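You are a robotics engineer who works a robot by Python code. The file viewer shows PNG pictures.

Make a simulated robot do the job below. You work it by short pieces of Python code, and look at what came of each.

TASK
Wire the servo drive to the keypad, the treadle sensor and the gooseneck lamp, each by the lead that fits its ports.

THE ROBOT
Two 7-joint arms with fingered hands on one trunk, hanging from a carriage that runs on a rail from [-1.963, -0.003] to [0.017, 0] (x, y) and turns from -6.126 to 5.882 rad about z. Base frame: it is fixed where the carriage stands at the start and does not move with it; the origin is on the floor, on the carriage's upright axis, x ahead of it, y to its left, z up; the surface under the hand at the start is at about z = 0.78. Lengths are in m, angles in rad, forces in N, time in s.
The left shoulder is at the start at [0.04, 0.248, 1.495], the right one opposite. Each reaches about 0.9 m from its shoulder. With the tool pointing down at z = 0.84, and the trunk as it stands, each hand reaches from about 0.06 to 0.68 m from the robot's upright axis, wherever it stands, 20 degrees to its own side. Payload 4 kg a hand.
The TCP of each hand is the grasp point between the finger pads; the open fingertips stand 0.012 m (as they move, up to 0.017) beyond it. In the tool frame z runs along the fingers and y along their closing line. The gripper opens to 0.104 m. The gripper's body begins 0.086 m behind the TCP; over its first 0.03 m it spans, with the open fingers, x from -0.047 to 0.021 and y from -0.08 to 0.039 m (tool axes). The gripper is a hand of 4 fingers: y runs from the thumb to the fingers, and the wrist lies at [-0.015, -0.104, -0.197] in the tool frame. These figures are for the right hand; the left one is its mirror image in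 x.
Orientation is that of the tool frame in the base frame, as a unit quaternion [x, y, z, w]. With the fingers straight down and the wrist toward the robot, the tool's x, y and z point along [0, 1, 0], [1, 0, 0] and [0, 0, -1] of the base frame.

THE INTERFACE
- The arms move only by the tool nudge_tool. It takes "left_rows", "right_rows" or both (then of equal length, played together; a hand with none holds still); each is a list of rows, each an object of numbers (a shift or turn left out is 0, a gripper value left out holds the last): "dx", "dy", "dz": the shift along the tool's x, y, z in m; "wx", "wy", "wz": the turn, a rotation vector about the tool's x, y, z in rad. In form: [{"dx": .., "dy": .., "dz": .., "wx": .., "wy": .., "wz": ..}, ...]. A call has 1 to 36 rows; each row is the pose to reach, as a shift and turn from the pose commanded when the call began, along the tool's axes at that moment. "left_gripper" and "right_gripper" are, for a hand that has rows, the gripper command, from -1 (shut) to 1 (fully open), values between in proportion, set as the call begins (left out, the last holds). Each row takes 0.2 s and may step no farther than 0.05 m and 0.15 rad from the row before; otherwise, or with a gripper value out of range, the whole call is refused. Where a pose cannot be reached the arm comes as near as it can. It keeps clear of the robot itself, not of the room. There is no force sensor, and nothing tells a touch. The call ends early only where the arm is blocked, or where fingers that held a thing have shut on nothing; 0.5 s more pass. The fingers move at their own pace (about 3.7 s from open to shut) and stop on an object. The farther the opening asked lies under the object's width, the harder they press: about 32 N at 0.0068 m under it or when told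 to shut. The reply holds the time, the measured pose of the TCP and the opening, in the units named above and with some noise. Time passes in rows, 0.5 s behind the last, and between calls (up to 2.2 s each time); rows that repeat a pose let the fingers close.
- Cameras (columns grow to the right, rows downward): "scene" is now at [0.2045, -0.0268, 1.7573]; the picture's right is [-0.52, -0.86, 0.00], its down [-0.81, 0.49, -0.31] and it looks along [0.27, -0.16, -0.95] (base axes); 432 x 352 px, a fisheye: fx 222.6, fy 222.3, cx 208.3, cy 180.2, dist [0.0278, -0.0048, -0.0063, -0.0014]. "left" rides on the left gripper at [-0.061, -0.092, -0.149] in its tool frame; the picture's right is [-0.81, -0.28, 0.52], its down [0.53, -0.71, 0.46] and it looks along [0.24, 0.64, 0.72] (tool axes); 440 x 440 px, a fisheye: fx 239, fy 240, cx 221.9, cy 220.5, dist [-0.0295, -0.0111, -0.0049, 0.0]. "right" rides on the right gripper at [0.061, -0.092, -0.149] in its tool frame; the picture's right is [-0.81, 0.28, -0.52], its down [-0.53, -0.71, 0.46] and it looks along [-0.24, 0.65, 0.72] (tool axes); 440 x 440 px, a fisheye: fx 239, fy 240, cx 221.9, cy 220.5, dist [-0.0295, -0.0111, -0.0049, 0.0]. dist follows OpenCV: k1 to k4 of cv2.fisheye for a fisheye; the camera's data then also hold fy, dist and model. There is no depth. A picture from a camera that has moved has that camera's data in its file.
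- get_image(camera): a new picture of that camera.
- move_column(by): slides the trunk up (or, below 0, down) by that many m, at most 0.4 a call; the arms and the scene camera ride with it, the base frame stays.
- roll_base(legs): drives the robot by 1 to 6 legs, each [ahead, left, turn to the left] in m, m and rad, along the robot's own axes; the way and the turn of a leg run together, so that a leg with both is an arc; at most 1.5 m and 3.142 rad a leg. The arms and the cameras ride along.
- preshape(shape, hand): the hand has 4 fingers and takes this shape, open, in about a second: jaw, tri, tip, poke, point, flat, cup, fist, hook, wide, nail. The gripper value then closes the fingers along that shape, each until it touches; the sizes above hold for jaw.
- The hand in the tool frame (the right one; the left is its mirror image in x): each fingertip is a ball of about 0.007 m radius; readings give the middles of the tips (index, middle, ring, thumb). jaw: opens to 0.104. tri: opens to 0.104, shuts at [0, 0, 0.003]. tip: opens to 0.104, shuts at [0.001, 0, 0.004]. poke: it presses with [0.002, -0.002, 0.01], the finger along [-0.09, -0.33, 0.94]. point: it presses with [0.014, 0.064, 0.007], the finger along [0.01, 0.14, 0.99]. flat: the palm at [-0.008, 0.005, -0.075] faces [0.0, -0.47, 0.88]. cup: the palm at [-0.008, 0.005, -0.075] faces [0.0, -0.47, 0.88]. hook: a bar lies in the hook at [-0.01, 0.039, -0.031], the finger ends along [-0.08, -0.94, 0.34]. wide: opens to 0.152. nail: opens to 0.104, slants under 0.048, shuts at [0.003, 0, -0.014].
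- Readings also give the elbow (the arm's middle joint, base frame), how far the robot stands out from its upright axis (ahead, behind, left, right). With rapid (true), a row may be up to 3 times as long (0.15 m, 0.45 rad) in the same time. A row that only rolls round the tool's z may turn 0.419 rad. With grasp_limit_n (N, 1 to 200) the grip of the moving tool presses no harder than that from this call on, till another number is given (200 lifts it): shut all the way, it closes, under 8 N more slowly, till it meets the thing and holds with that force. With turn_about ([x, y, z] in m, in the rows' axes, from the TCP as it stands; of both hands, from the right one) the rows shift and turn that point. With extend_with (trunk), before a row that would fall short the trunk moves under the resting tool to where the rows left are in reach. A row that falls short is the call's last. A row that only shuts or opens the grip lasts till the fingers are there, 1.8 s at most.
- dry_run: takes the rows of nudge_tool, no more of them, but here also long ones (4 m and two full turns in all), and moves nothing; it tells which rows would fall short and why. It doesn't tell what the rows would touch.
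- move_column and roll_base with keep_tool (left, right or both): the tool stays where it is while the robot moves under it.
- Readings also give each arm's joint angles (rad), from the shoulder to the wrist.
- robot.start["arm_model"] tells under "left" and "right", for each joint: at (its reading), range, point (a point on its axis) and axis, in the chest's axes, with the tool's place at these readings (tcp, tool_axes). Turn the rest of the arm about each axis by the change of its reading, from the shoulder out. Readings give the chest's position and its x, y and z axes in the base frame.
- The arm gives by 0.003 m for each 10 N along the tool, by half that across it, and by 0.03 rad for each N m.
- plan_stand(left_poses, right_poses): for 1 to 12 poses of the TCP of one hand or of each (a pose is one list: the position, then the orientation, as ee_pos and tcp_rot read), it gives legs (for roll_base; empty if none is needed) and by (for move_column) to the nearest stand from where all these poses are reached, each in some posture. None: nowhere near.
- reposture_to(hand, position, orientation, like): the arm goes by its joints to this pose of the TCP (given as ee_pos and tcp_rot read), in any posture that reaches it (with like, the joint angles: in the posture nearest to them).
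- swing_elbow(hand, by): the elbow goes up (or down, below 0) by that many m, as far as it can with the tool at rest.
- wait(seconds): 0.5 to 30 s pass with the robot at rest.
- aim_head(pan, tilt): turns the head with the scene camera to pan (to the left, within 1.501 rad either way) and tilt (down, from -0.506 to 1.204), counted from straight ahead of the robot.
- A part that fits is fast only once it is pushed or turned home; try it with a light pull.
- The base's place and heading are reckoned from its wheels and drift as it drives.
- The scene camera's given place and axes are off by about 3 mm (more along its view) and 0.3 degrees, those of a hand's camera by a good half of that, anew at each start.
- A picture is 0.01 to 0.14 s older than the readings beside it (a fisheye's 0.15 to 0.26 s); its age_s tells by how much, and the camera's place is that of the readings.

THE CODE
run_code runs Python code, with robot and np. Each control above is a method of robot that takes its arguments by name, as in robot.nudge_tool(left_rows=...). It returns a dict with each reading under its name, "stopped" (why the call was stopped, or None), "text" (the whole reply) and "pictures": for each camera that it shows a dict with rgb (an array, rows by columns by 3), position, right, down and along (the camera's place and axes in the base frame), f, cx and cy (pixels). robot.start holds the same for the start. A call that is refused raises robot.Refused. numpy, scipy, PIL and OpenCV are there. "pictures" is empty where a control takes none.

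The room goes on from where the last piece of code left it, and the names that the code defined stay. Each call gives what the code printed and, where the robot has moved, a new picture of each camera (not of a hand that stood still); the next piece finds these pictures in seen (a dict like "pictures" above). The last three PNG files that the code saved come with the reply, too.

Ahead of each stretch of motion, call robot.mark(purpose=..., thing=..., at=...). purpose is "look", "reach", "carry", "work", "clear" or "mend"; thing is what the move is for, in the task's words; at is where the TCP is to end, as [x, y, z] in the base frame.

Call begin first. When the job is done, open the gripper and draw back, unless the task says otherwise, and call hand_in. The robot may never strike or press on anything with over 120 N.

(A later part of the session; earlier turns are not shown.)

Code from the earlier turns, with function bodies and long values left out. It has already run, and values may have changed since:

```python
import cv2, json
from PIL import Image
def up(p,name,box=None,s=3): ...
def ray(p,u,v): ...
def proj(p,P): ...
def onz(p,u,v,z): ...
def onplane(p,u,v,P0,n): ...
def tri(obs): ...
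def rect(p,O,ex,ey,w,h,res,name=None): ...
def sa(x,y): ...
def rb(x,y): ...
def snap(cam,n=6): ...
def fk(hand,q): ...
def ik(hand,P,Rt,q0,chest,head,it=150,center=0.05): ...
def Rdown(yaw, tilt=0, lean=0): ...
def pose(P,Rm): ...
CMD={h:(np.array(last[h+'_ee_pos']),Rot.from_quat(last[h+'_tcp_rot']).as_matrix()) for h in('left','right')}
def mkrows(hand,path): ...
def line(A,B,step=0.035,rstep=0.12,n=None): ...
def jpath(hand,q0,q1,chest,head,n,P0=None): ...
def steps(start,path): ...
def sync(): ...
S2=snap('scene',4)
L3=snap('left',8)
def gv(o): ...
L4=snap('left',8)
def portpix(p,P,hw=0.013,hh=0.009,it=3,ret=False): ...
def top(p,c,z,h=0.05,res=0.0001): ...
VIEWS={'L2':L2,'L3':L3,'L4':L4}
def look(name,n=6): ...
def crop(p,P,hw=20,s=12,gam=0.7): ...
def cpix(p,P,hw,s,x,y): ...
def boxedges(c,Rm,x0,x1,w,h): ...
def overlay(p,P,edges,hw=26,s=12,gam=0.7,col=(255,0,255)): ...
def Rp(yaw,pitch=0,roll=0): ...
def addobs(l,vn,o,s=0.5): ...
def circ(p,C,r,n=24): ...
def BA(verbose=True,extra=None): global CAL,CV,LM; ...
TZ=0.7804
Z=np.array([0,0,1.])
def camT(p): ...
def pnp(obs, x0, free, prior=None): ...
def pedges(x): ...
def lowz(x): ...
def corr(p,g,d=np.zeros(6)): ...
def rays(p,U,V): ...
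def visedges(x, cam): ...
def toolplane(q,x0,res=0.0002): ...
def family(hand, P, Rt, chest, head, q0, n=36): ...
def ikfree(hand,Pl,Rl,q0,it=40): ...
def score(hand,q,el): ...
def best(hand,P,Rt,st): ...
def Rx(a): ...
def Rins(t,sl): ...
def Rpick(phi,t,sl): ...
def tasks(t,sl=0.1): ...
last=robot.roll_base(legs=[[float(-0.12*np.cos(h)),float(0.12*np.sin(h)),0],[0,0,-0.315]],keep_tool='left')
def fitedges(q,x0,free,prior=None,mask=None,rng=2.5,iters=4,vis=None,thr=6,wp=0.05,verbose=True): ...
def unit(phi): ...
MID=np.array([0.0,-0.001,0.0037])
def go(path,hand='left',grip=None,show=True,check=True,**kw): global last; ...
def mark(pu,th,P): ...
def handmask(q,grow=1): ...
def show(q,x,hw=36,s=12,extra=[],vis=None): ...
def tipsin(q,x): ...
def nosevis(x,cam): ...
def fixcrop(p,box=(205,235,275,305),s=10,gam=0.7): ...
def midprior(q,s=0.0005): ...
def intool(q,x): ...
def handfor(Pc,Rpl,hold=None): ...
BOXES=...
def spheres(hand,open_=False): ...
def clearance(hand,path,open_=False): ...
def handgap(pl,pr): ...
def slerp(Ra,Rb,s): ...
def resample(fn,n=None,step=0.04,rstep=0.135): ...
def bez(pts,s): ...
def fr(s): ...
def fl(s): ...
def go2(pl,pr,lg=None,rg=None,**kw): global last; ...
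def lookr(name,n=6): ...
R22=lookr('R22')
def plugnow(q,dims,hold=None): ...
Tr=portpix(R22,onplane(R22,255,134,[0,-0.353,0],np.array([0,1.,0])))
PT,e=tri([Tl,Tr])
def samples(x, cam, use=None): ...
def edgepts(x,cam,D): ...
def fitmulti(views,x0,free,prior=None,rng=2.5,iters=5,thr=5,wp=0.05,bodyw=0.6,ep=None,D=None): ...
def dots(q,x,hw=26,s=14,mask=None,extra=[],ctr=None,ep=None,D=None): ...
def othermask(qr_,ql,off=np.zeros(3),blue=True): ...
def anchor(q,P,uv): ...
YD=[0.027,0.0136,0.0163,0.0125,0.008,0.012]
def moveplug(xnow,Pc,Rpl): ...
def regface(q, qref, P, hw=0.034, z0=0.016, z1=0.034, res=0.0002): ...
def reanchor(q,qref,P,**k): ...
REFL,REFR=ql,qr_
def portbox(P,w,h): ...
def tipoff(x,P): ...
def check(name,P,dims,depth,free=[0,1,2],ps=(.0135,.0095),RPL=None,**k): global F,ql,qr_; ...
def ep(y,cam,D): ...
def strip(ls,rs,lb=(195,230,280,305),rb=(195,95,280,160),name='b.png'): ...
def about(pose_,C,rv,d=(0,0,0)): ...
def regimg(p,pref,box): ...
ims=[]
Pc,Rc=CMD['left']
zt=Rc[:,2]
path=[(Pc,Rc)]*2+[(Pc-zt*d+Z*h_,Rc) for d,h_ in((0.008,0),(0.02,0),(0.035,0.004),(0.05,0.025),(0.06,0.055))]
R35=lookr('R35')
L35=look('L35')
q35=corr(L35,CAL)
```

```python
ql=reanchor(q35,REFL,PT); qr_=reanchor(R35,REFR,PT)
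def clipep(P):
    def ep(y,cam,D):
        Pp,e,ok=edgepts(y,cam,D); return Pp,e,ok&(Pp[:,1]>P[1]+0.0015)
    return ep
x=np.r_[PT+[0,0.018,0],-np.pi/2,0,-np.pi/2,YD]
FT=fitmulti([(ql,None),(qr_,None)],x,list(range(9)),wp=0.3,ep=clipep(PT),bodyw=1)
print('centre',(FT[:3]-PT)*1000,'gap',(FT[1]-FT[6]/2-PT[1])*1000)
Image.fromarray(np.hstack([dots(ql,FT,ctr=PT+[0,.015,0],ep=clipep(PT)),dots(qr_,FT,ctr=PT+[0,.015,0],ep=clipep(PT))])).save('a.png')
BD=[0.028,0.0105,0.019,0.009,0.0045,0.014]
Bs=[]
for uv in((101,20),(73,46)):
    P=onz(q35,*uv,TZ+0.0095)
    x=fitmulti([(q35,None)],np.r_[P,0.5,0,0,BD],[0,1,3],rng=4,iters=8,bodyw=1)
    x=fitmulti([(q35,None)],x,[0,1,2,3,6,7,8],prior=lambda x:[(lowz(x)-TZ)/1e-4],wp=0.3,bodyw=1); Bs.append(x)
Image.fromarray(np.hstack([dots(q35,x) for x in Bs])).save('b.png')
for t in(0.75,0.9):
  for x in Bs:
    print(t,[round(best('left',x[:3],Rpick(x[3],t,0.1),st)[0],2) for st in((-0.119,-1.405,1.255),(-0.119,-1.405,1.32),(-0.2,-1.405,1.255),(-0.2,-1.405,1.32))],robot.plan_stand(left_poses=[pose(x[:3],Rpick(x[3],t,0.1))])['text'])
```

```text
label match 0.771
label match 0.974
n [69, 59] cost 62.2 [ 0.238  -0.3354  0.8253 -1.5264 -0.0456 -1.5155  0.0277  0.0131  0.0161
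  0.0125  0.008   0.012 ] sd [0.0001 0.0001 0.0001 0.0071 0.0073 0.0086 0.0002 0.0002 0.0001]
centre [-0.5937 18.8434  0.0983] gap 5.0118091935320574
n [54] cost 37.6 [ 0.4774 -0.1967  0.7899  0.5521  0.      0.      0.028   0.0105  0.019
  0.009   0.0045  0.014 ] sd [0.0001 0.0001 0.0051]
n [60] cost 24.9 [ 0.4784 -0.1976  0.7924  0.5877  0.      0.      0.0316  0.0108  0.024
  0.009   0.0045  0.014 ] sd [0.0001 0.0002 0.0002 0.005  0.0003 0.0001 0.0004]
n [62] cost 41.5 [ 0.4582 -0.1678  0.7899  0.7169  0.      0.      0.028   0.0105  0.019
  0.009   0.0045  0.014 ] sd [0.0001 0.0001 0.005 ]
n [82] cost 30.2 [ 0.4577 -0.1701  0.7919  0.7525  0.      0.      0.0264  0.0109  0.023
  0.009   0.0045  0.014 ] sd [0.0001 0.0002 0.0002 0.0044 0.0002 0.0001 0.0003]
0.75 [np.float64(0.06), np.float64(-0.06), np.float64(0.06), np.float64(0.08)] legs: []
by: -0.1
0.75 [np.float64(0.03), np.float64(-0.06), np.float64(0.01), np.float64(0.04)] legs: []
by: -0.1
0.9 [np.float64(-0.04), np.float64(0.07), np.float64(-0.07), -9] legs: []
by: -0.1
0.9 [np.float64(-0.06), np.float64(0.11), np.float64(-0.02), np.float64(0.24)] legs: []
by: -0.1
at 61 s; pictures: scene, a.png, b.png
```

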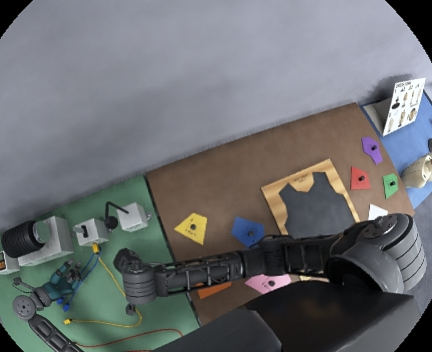

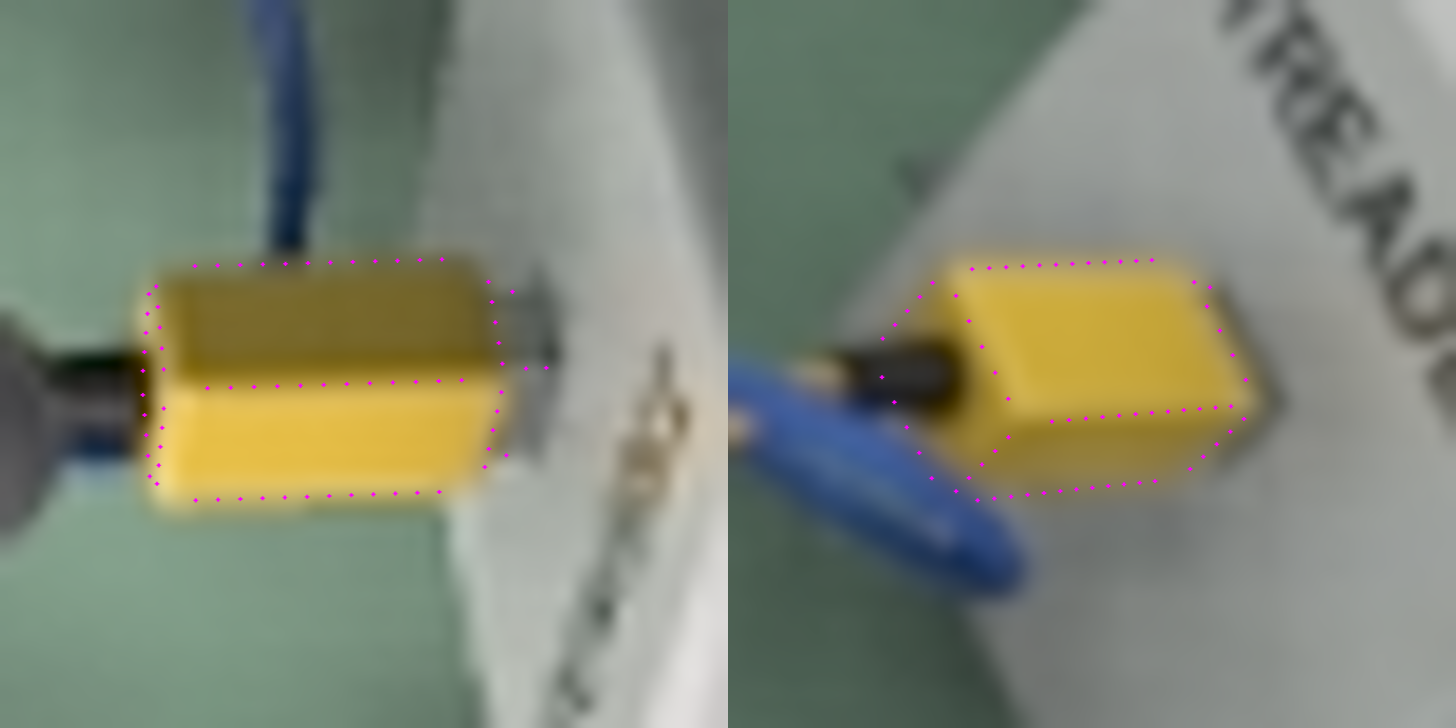

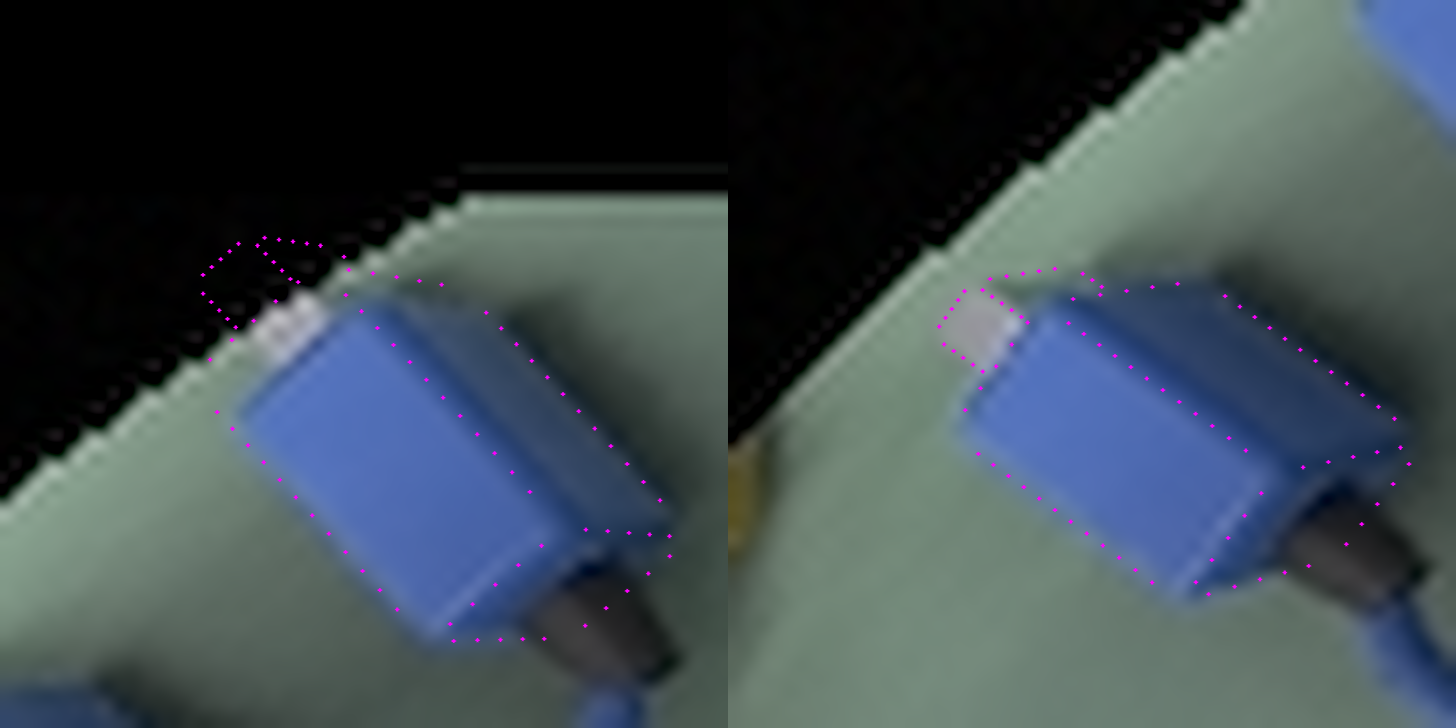

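```python
def plan(q,x0=0.1,x1=0.6,y0=-0.38,y1=0.0,res=0.0005,z=TZ+0.002):
    im=rect(q,[x1,y1,z],[0,-1,0],[-1,0,0],y1-y0,x1-x0,res).copy()
    for x in np.arange(np.ceil(x0*20),x1*20+.01)/20:
        r=int(round((x1-x)/res)); cv2.putText(im,'%.2f'%x,(2,r+4),0,0.4,(255,255,255))
        for y in np.arange(np.ceil(y0*20),y1*20+.01)/20: cv2.circle(im,(int(round((y1-y)/res)),r),1,(255,255,255),-1)
    for y in np.arange(np.ceil(y0*20),y1*20+.01)/20: cv2.putText(im,'%.2f'%y,(int(round((y1-y)/res))-18,12),0,0.4,(255,255,255))
    return im
Image.fromarray(np.hstack([plan(q35),plan(R35)])).save('a.png')
print('motor',[tri([(q35,*a),(R35,*b)]) for a,b in [((304,178),(20+1070/5,10+228/5))]])
print(onplane(R35,20+1200/5,10+140/5,[0.40,0,0],np.array([1.,0,0])),onplane(corr(L4,CAL),349,160,[0.56,0,0],np.array([1.,0,0])))
Image.fromarray(np.hstack([plan(S2,0.3,0.7,-0.55,-0.3,z=0.91),plan(corr(L3,CAL),0.3,0.7,-0.55,-0.3,z=0.91),plan(q35,0.3,0.7,-0.55,-0.3,z=0.91)])).save('b.png')
```

```text
motor [(array([ 0.3543, -0.3588,  0.8638]), [array([-0.4, -0.3]), array([ 0.3, -0. ])])]
[ 0.4    -0.4209  0.8889] [ 0.56   -0.397   0.8914]
at 61 s; pictures: a.png, b.png
```

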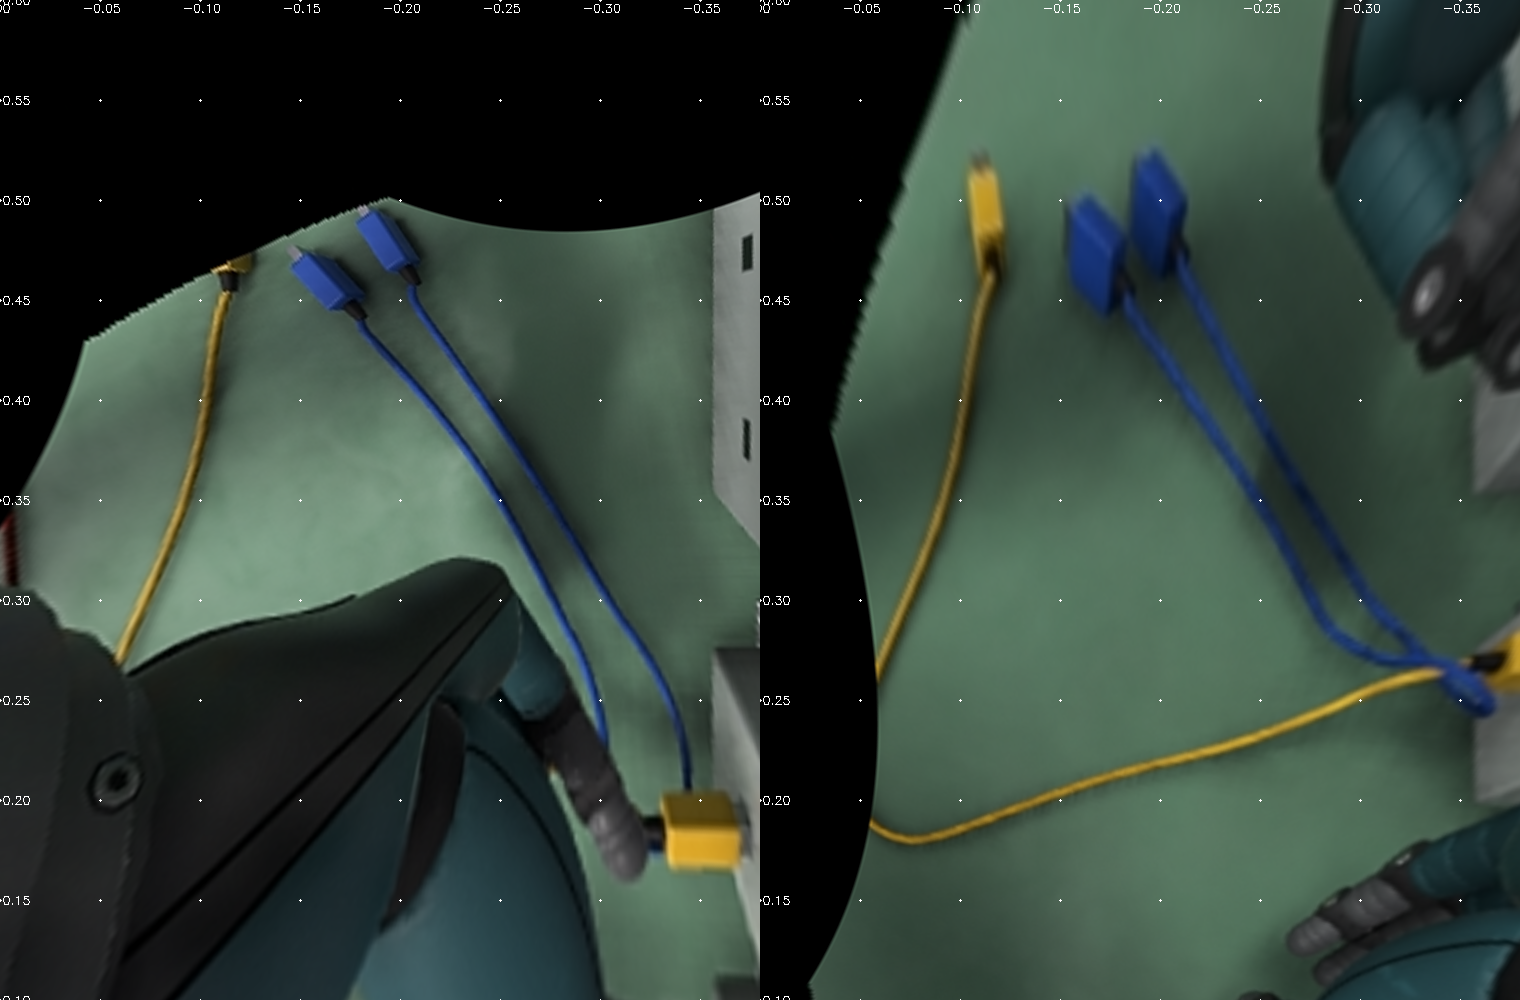

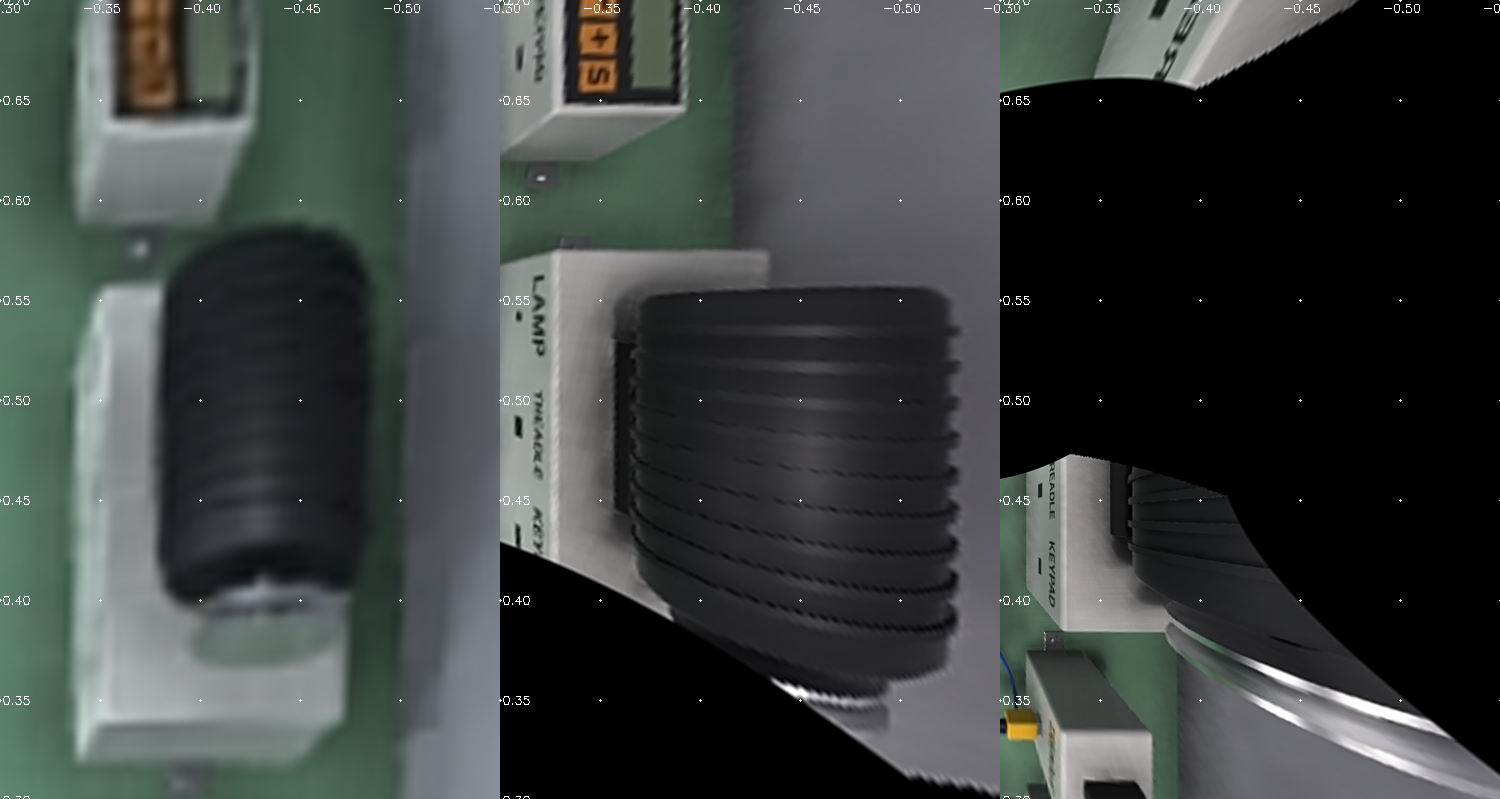

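```python
BOXES['motor']=([0.385,-0.48,0.86],[0.57,-0.377,0.98])
ti=np.array([0.0003,0.0185,0.0038])
def atidx(I,Rm): return (np.array(I)-Rm@ti,Rm)
Ra=Rdown(0.35,-0.45,0.35); Rb=Rdown(0.85,-0.55,0.25); zi=TZ+0.0066
A0=CMD['left']; A1=atidx([0.40,-0.2275,zi+0.012],Ra)
p1=resample(lambda s:(bez([A0[0],[0.38,-0.235,0.87],A1[0]],s),slerp(A0[1],Ra,min(1,s*1.15))),step=0.03)
p2=[atidx([0.40,-0.2275,zi+0.004],Ra),atidx([0.40,-0.227,zi],Ra)]
p3=[atidx([0.40-0.004*s,-0.227+0.070*s,zi],slerp(Ra,Rb,s)) for s in(0.1,0.25,0.45,0.65,0.85,1)]
p4=[atidx([0.398,-0.159,zi+0.012],Rb)]
print(len(p1),clearance('left',p1),clearance('left',p3),handgap(p1+p3,[CMD['right']]*40))
mark('work','blue lead, sweep its strand to turn the plug',p3[-1][0])
go(p1+p2+p3+p4)
L36=look('L36'); q36=corr(L36,CAL); R36=lookr('R36')
Image.fromarray(np.hstack([plan(q36),plan(R36)])).save('a.png')
```

```text
9 {'table': 0.014} {'table': 0.002} 0.069
t 64.6 stopped None pos [ 0.3844 -0.1684  0.8076] err mm [-1.   2.3  0.7] rot err [-0.0018  0.0037 -0.0035] open 0.0247 
 q [-0.754, 0.234, 0.253, 2.325, -0.281, -1.52, 2.485] elbow [0.1826, 0.2051, 1.0065] chest [-0.1181, 0.0003, 1.255] tips [0.0005, 0.0185, 0.0038] [0.0, -0.0197, 0.0039]
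L36 cam in tool [-0.0597 -0.0929 -0.1471]
at 65 s; pictures: scene, left, a.png
```

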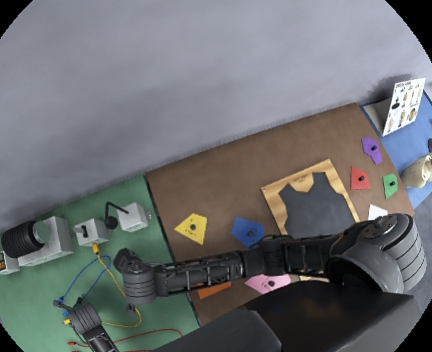

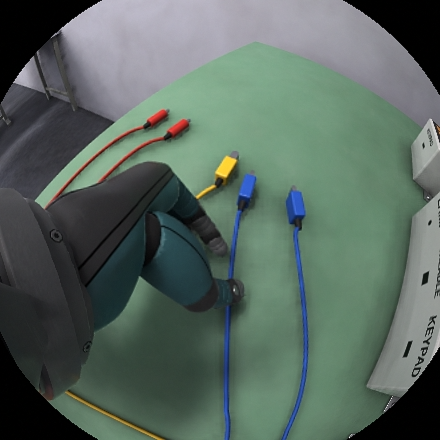

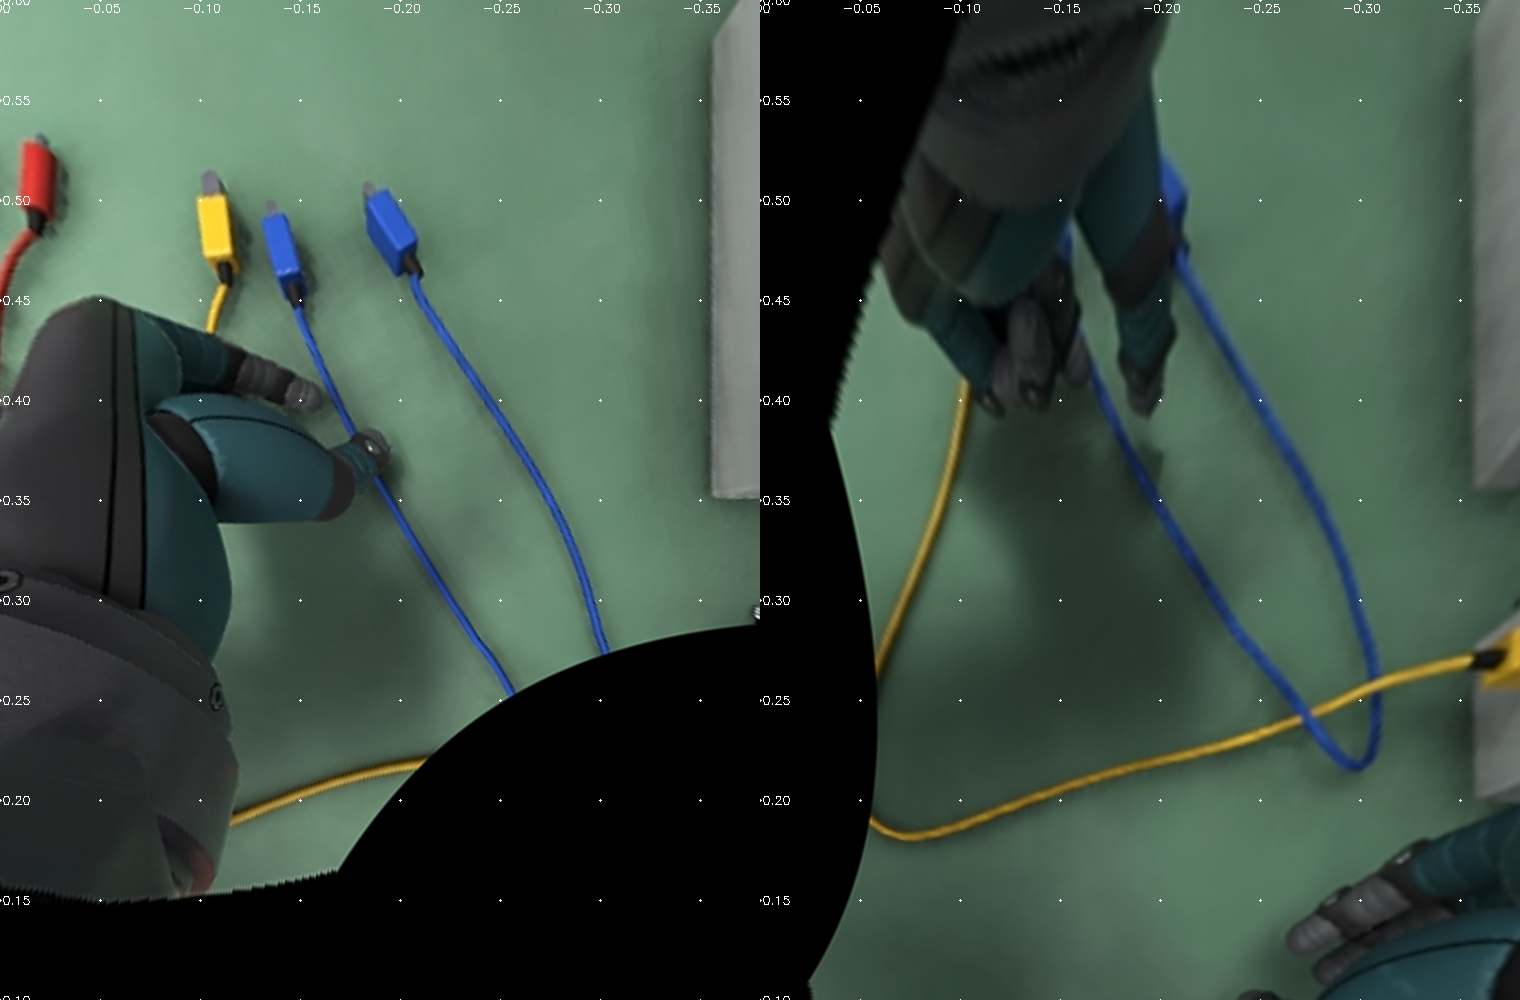

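```python
BD=[0.0275,0.0108,0.021,0.0095,0.0045,0.014]
zpr=lambda x:[(lowz(x)-TZ)/1e-4]
Bs=[]
for uv,ph in(((247,188),0.27),((296,205),0.55)):
    P=onz(q36,*uv,TZ+0.0105)
    x=fitmulti([(q36,None)],np.r_[P,ph,0,0,BD],[0,1,3],rng=3,iters=8,bodyw=1)
    x=fitmulti([(q36,None)],x,[0,1,2,3,6,7,8],prior=zpr,wp=0.3,bodyw=1); Bs.append(x)
YD=[0.0277,0.0133,0.0162,0.0122,0.008,0.012]
Y1=fitmulti([(q36,None)],np.r_[onz(q36,227,168,TZ+0.0081),0.12,0,0,YD],[0,1,3],rng=3,iters=8,bodyw=1)
Image.fromarray(np.hstack([dots(q36,x,22,11) for x in Bs+[Y1]])).save('b.png')
B1=Bs[0]; print('yellow in blue frame',Rp(*B1[3:6]).T@(Y1[:3]-B1[:3]))
for t in(0.65,0.75,0.85):
    Rg=Rpick(B1[3],t,0.1); Pg=np.r_[B1[:2],TZ+0.0105]-Rg@MID
    path=line(CMD['left'],(Pg+Z*0.03,Rg))+[(Pg,Rg)]
    print(t,clearance('left',path),handgap(path,[CMD['right']]*40),robot.dry_run(left_rows=mkrows('left',path))['text'])
```

```text
n [79] cost 48.0 [ 0.4645 -0.1445  0.7909  0.2804  0.      0.      0.0275  0.0108  0.021
  0.0095  0.0045  0.014 ] sd [0.0001 0.0001 0.0054]
n [78] cost 39.6 [ 0.4647 -0.1444  0.7907  0.2837  0.      0.      0.0279  0.0111  0.0207
  0.0095  0.0045  0.014 ] sd [0.0003 0.0001 0.0002 0.0054 0.0002 0.0001 0.0004]
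n [85] cost 86.0 [ 0.4759 -0.1954  0.7909  0.5714  0.      0.      0.0275  0.0108  0.021
  0.0095  0.0045  0.014 ] sd [0.0001 0.0001 0.0049]
n [84] cost 40.9 [ 0.4767 -0.1954  0.7903  0.5752  0.      0.      0.0277  0.0122  0.0198
  0.0095  0.0045  0.014 ] sd [0.0002 0.0001 0.0002 0.005  0.0002 0.0001 0.0002]
n [68] cost 48.5 [ 0.477  -0.1126  0.7885  0.1244  0.      0.      0.0277  0.0133  0.0162
  0.0122  0.008   0.012 ] sd [0.0001 0.0001 0.0042]
yellow in blue frame [ 0.0207  0.027  -0.0022]
0.65 {'drive': 0.026, 'motor': 0.02, 'table': 0.003} 0.072 every row is in reach
left fingertips at the last pose, as now bent (base frame): [[0.458, -0.125, 0.793], [0.43, -0.162, 0.826], [0.415, -0.171, 0.822], [0.47, -0.162, 0.79]]
0.75 {'treadle': 0.047, 'drive': 0.014, 'motor': 0.018, 'table': 0.003} 0.071 every row is in reach
left fingertips at the last pose, as now bent (base frame): [[0.458, -0.125, 0.793], [0.427, -0.163, 0.822], [0.412, -0.172, 0.817], [0.47, -0.162, 0.791]]
0.85 {'treadle': 0.031, 'lever': 0.044, 'drive': 0.002, 'motor': 0.019, 'table': 0.003} 0.069 every row is in reach
left fingertips at the last pose, as now bent (base frame): [[0.457, -0.125, 0.793], [0.425, -0.164, 0.818], [0.41, -0.172, 0.811], [0.47, -0.162, 0.791]]
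at 65 s; pictures: scene, b.png
```

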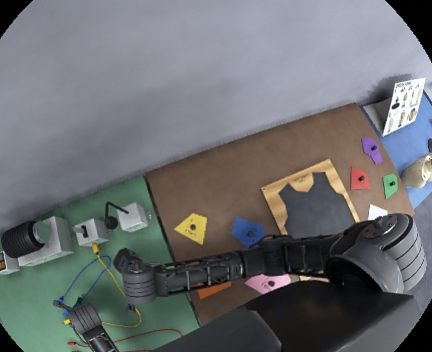

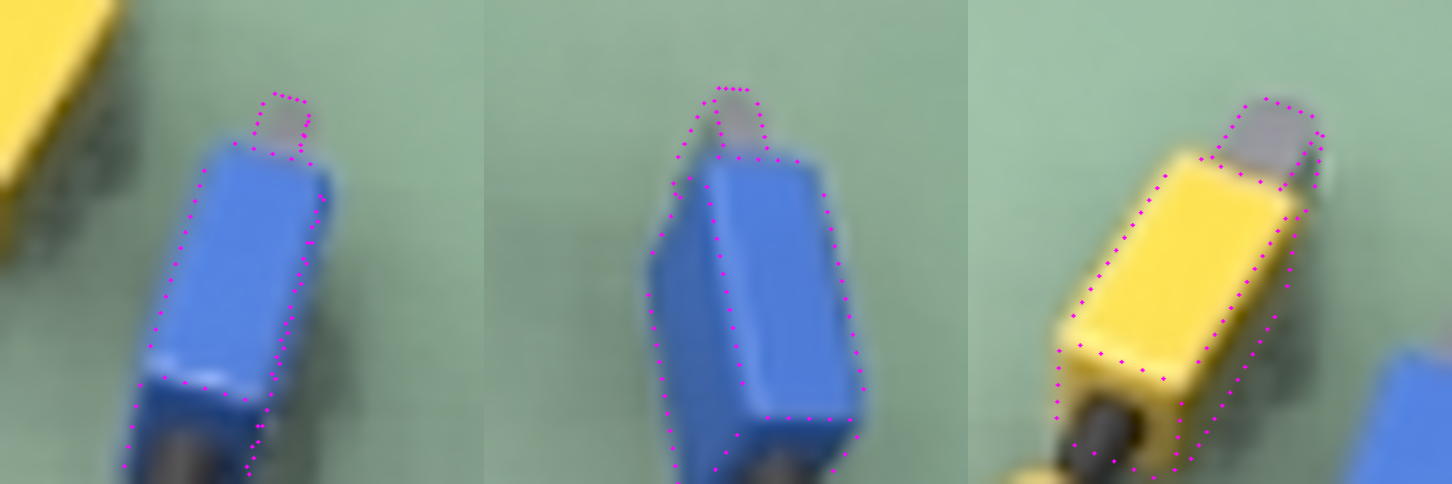

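```python
BD=[0.0278,0.0118,0.020,0.0095,0.0045,0.014]
Rg=Rpick(B1[3],0.75,0.1); ax,nn=unit(B1[3]); Pg=np.r_[B1[:2],TZ+0.0103]-ax*0.001-Rg@MID
CMD['left']=(q36['T'],slerp(CMD['left'][1],q36['Rt'],0.5))
A0=CMD['left']
p1=resample(lambda s:(bez([A0[0],A0[0]+[0.03,0.01,0.025],Pg+Z*0.035,Pg+Z*0.02],s),slerp(A0[1],Rg,min(1,s*1.1))),step=0.03)
mark('reach','blue lead, first plug',Pg)
go(p1+[(Pg+Z*0.010,Rg),(Pg+Z*0.003,Rg)],grip=gv(0.020))
L37=look('L37'); q37=corr(L37,CAL); print(q37['T']-CMD['left'][0])
def handmask(q,grow=1):
    m=np.zeros((440,440),np.uint8)
    C=q['T']+q['Rt']@q['tips'][3]; cv2.fillConvexPoly(m,np.round(proj(q,np.array([e[0] for e in circ(q,C,0.0085)]))).astype(np.int32),1)
    im=np.asarray(q['rgb'],np.float32)
    teal=(im[...,2]>im[...,0]*1.25)&(im[...,1]>im[...,0]*1.2)&(im[...,2]>im[...,1]*0.95)&(im[...,2]<im[...,1]*1.3)
    teal[:,228:]=False
    teal=cv2.morphologyEx(teal.astype(np.uint8),cv2.MORPH_OPEN,np.ones((3,3),np.uint8))
    return cv2.dilate(m|teal,np.ones((3,3),np.uint8),iterations=grow)
x=np.r_[B1[:2],TZ+0.01,B1[3],0,0,BD]; ml=handmask(q37)
B37=fitmulti([(q37,ml)],x,[0,1],rng=4,iters=8,bodyw=1); B37=fitmulti([(q37,ml)],B37,[0,1,3],bodyw=1); print(tipsin(q37,B37))
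def tipcirc(q): return sum((circ(q,q['T']+q['Rt']@q['tips'][i],0.007) for i in(0,3)),[])
Image.fromarray(dots(q37,B37,34,12,mask=ml,extra=tipcirc(q37))).save('a.png')
```

```text
t 67.1 stopped None pos [ 0.4639 -0.1464  0.7977] err mm [ 2.8 -1.6  1.2] rot err [0.0037 0.0013 0.0027] open 0.0194 
 q [0.049, -0.077, 0.565, 1.63, -1.061, -2.011, 2.731] elbow [0.1324, -0.0408, 0.9308] chest [-0.1192, -0.0001, 1.255] tips [0.0004, 0.0169, 0.0038] [-0.0006, -0.0175, 0.0021]
L37 cam in tool [-0.0585 -0.0914 -0.1489]
[ 0.0014 -0.0016  0.0001]
n [44] cost 64.7 [ 0.4641 -0.1451  0.7904  0.2837  0.      0.      0.0278  0.0118  0.02
  0.0095  0.0045  0.014 ] sd [0.0001 0.0001]
n [58] cost 40.4 [ 0.4644 -0.1463  0.7904  0.3999  0.      0.      0.0278  0.0118  0.02
  0.0095  0.0045  0.014 ] sd [0.0001 0.0001 0.0049]
[[  1.3615  17.6751   4.4632]
 [ -0.5968 -16.7179   3.7336]]
at 67 s; pictures: scene, left, a.png
```

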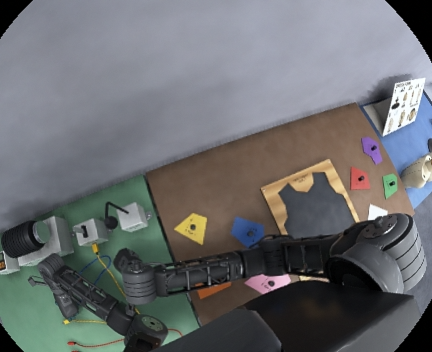

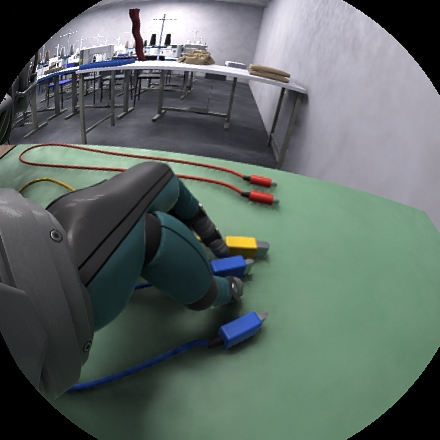

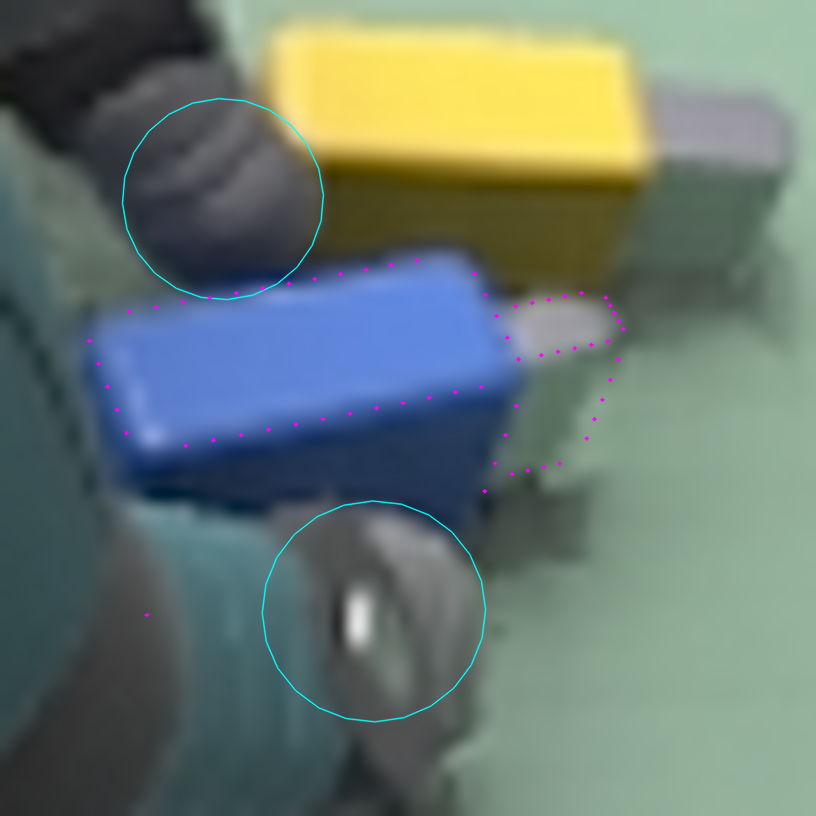

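```python
R37=lookr('R37'); L37b=look('L37b'); print(np.abs(L37b['rgb']-L37['rgb']).max())
up(R37,'a.png',(0,0,330,220),4)
x=fitmulti([(q37,None)],np.r_[Bs[1][:6],BD],[0,1,3],rng=4,iters=8,bodyw=1); x=fitmulti([(q37,None)],x,[0,1,2,3,6,7,8,9,10],prior=zpr,wp=0.3,bodyw=1)
y=fitmulti([(q37,None)],Y1,[0,1,3],rng=4,iters=8,bodyw=1)
Image.fromarray(np.hstack([plan(q,0.42,0.53,-0.22,-0.09,res=0.0002,z=TZ+0.02) for q in(q36,q37)])).save('b.png')
Image.fromarray(dots(q37,x,34,12)).save('c.png')
```

```text
L37b cam in tool [-0.0585 -0.0914 -0.1489]
4.6666718
n [71] cost 55.6 [ 0.4754 -0.198   0.7903  0.6035  0.      0.      0.0278  0.0118  0.02
  0.0095  0.0045  0.014 ] sd [0.0001 0.0001 0.0039]
n [77] cost 32.3 [ 0.4745 -0.1992  0.7924  0.5857  0.      0.      0.0263  0.0105  0.024
  0.0095  0.0042  0.014 ] sd [0.0001 0.0002 0.0002 0.0041 0.0002 0.0001 0.0004 0.0002 0.0002]
n [78] cost 36.4 [ 0.4753 -0.1173  0.7885  0.1243  0.      0.      0.0277  0.0133  0.0162
  0.0122  0.008   0.012 ] sd [0.0001 0.0001 0.0056]
at 67 s; pictures: a.png, b.png, c.png
```

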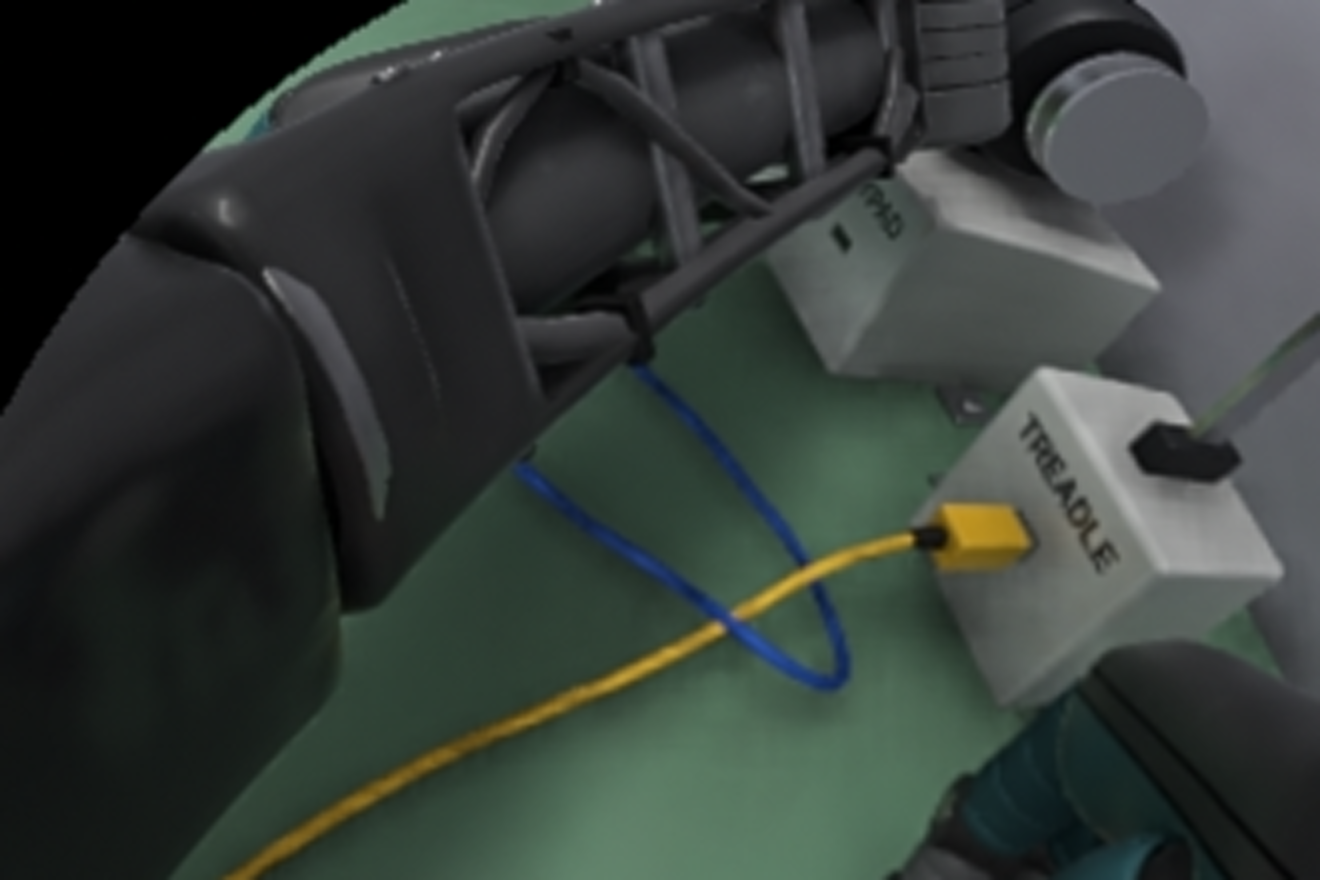

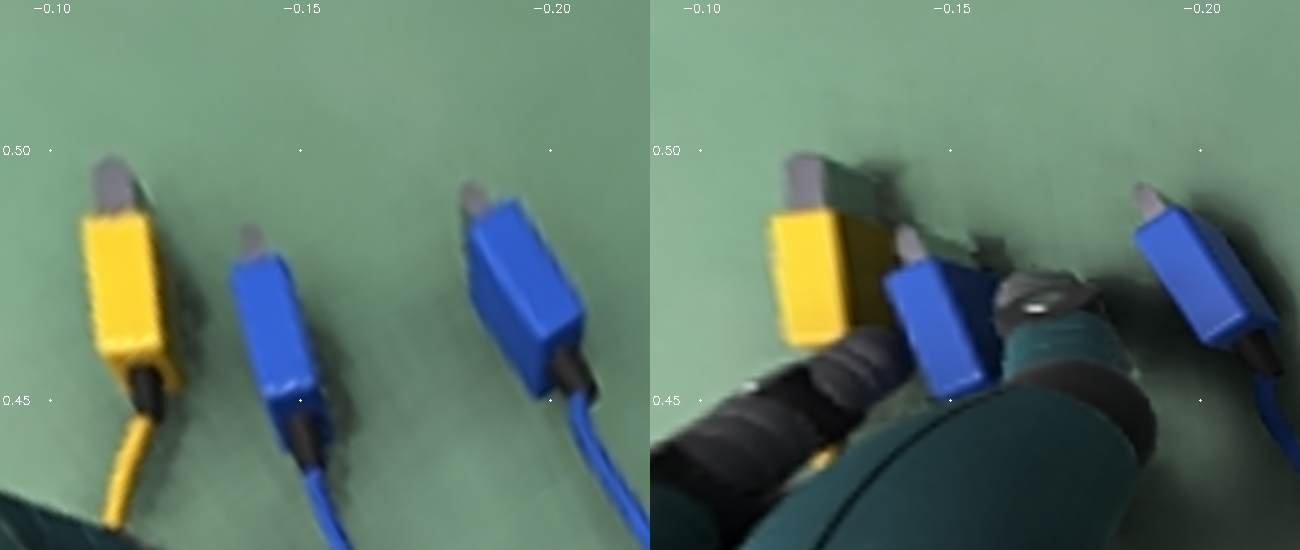

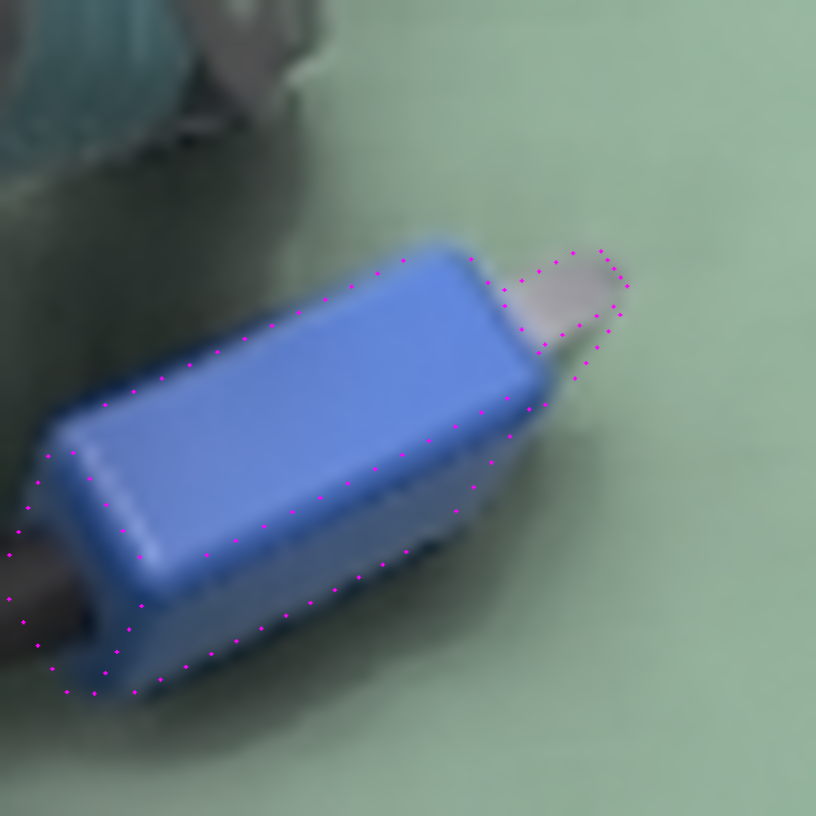

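```python
import time
p=look('L40'); q=corr(p,CAL); r=lookr('R40'); s=snap('scene',4)
print(last['text'])
Image.fromarray(np.hstack([cv2.resize(np.clip(np.asarray(p['rgb']),0,255).astype(np.uint8),None,fx=2,fy=2,interpolation=cv2.INTER_CUBIC),cv2.resize(np.clip(np.asarray(r['rgb']),0,255).astype(np.uint8),None,fx=2,fy=2,interpolation=cv2.INTER_CUBIC)])).save('a.png')
Image.fromarray(cv2.resize(np.clip(np.asarray(s['rgb']),0,255).astype(np.uint8),None,fx=3,fy=3,interpolation=cv2.INTER_CUBIC)).save('b.png')
print(B37, CMD['left'], Pg)
```

```text
L40 cam in tool [-0.0585 -0.0914 -0.1489]
t: 67.1
left_ee_pos: [0.4639, -0.1464, 0.7977]
left_tcp_rot: [-0.15, 0.917, 0.1, 0.355]
left_opening: 0.0194
left_shape: tip
left_fingertips: [[0.0004, 0.0169, 0.0038], [0.0092, -0.004, -0.0468], [0.025, -0.0072, -0.0552], [-0.0006, -0.0175, 0.0021]]
left_joint angles: [0.049, -0.077, 0.565, 1.63, -1.061, -2.011, 2.731]
left_elbow: [0.1324, -0.0408, 0.9308]
right_ee_pos: [0.1105, -0.2367, 0.8337]
right_tcp_rot: [0.933, 0.352, -0.028, -0.069]
right_opening: 0.0201
right_shape: jaw
right_fingertips: [[0.0055, 0.0164, 0.0042], [-0.0107, 0.0167, 0.0039], [-0.0268, 0.0176, -0.0004], [0.0001, -0.0178, 0.0033]]
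right_joint angles: [0.133, -0.127, -1.178, 1.785, -0.216, -1.548, 0.6]
right_elbow: [-0.2798, -0.1236, 0.9419]
left joints allow a turn about the tool's z of: [5.411, -0.349]
trunk travel left (down, up): [-0.377, 0.386]
robot x, y, heading: [-0.1193, 0.0007, -1.405]
stands out: [0.444, 0.094, 0.568, 0.311]
chest position: [-0.1192, -0.0001, 1.255]
chest axes: [[0.1667, -0.986, 0.0001], [0.986, 0.1667, 0.0001], [-0.0001, 0.0001, 1.0]]
head pan, tilt: [-0.543, 1.251]
[ 0.4644 -0.1463  0.7904  0.3999  0.      0.      0.0278  0.0118  0.02
  0.0095  0.0045  0.014 ] (array([ 0.4611, -0.1448,  0.7965]), array([[-0.7024, -0.3439,  0.6232],
       [-0.2048,  0.9362,  0.2857],
       [-0.6816,  0.073 , -0.728 ]])) [ 0.4611 -0.1448  0.7935]
at 67 s; pictures: a.png, b.png
```

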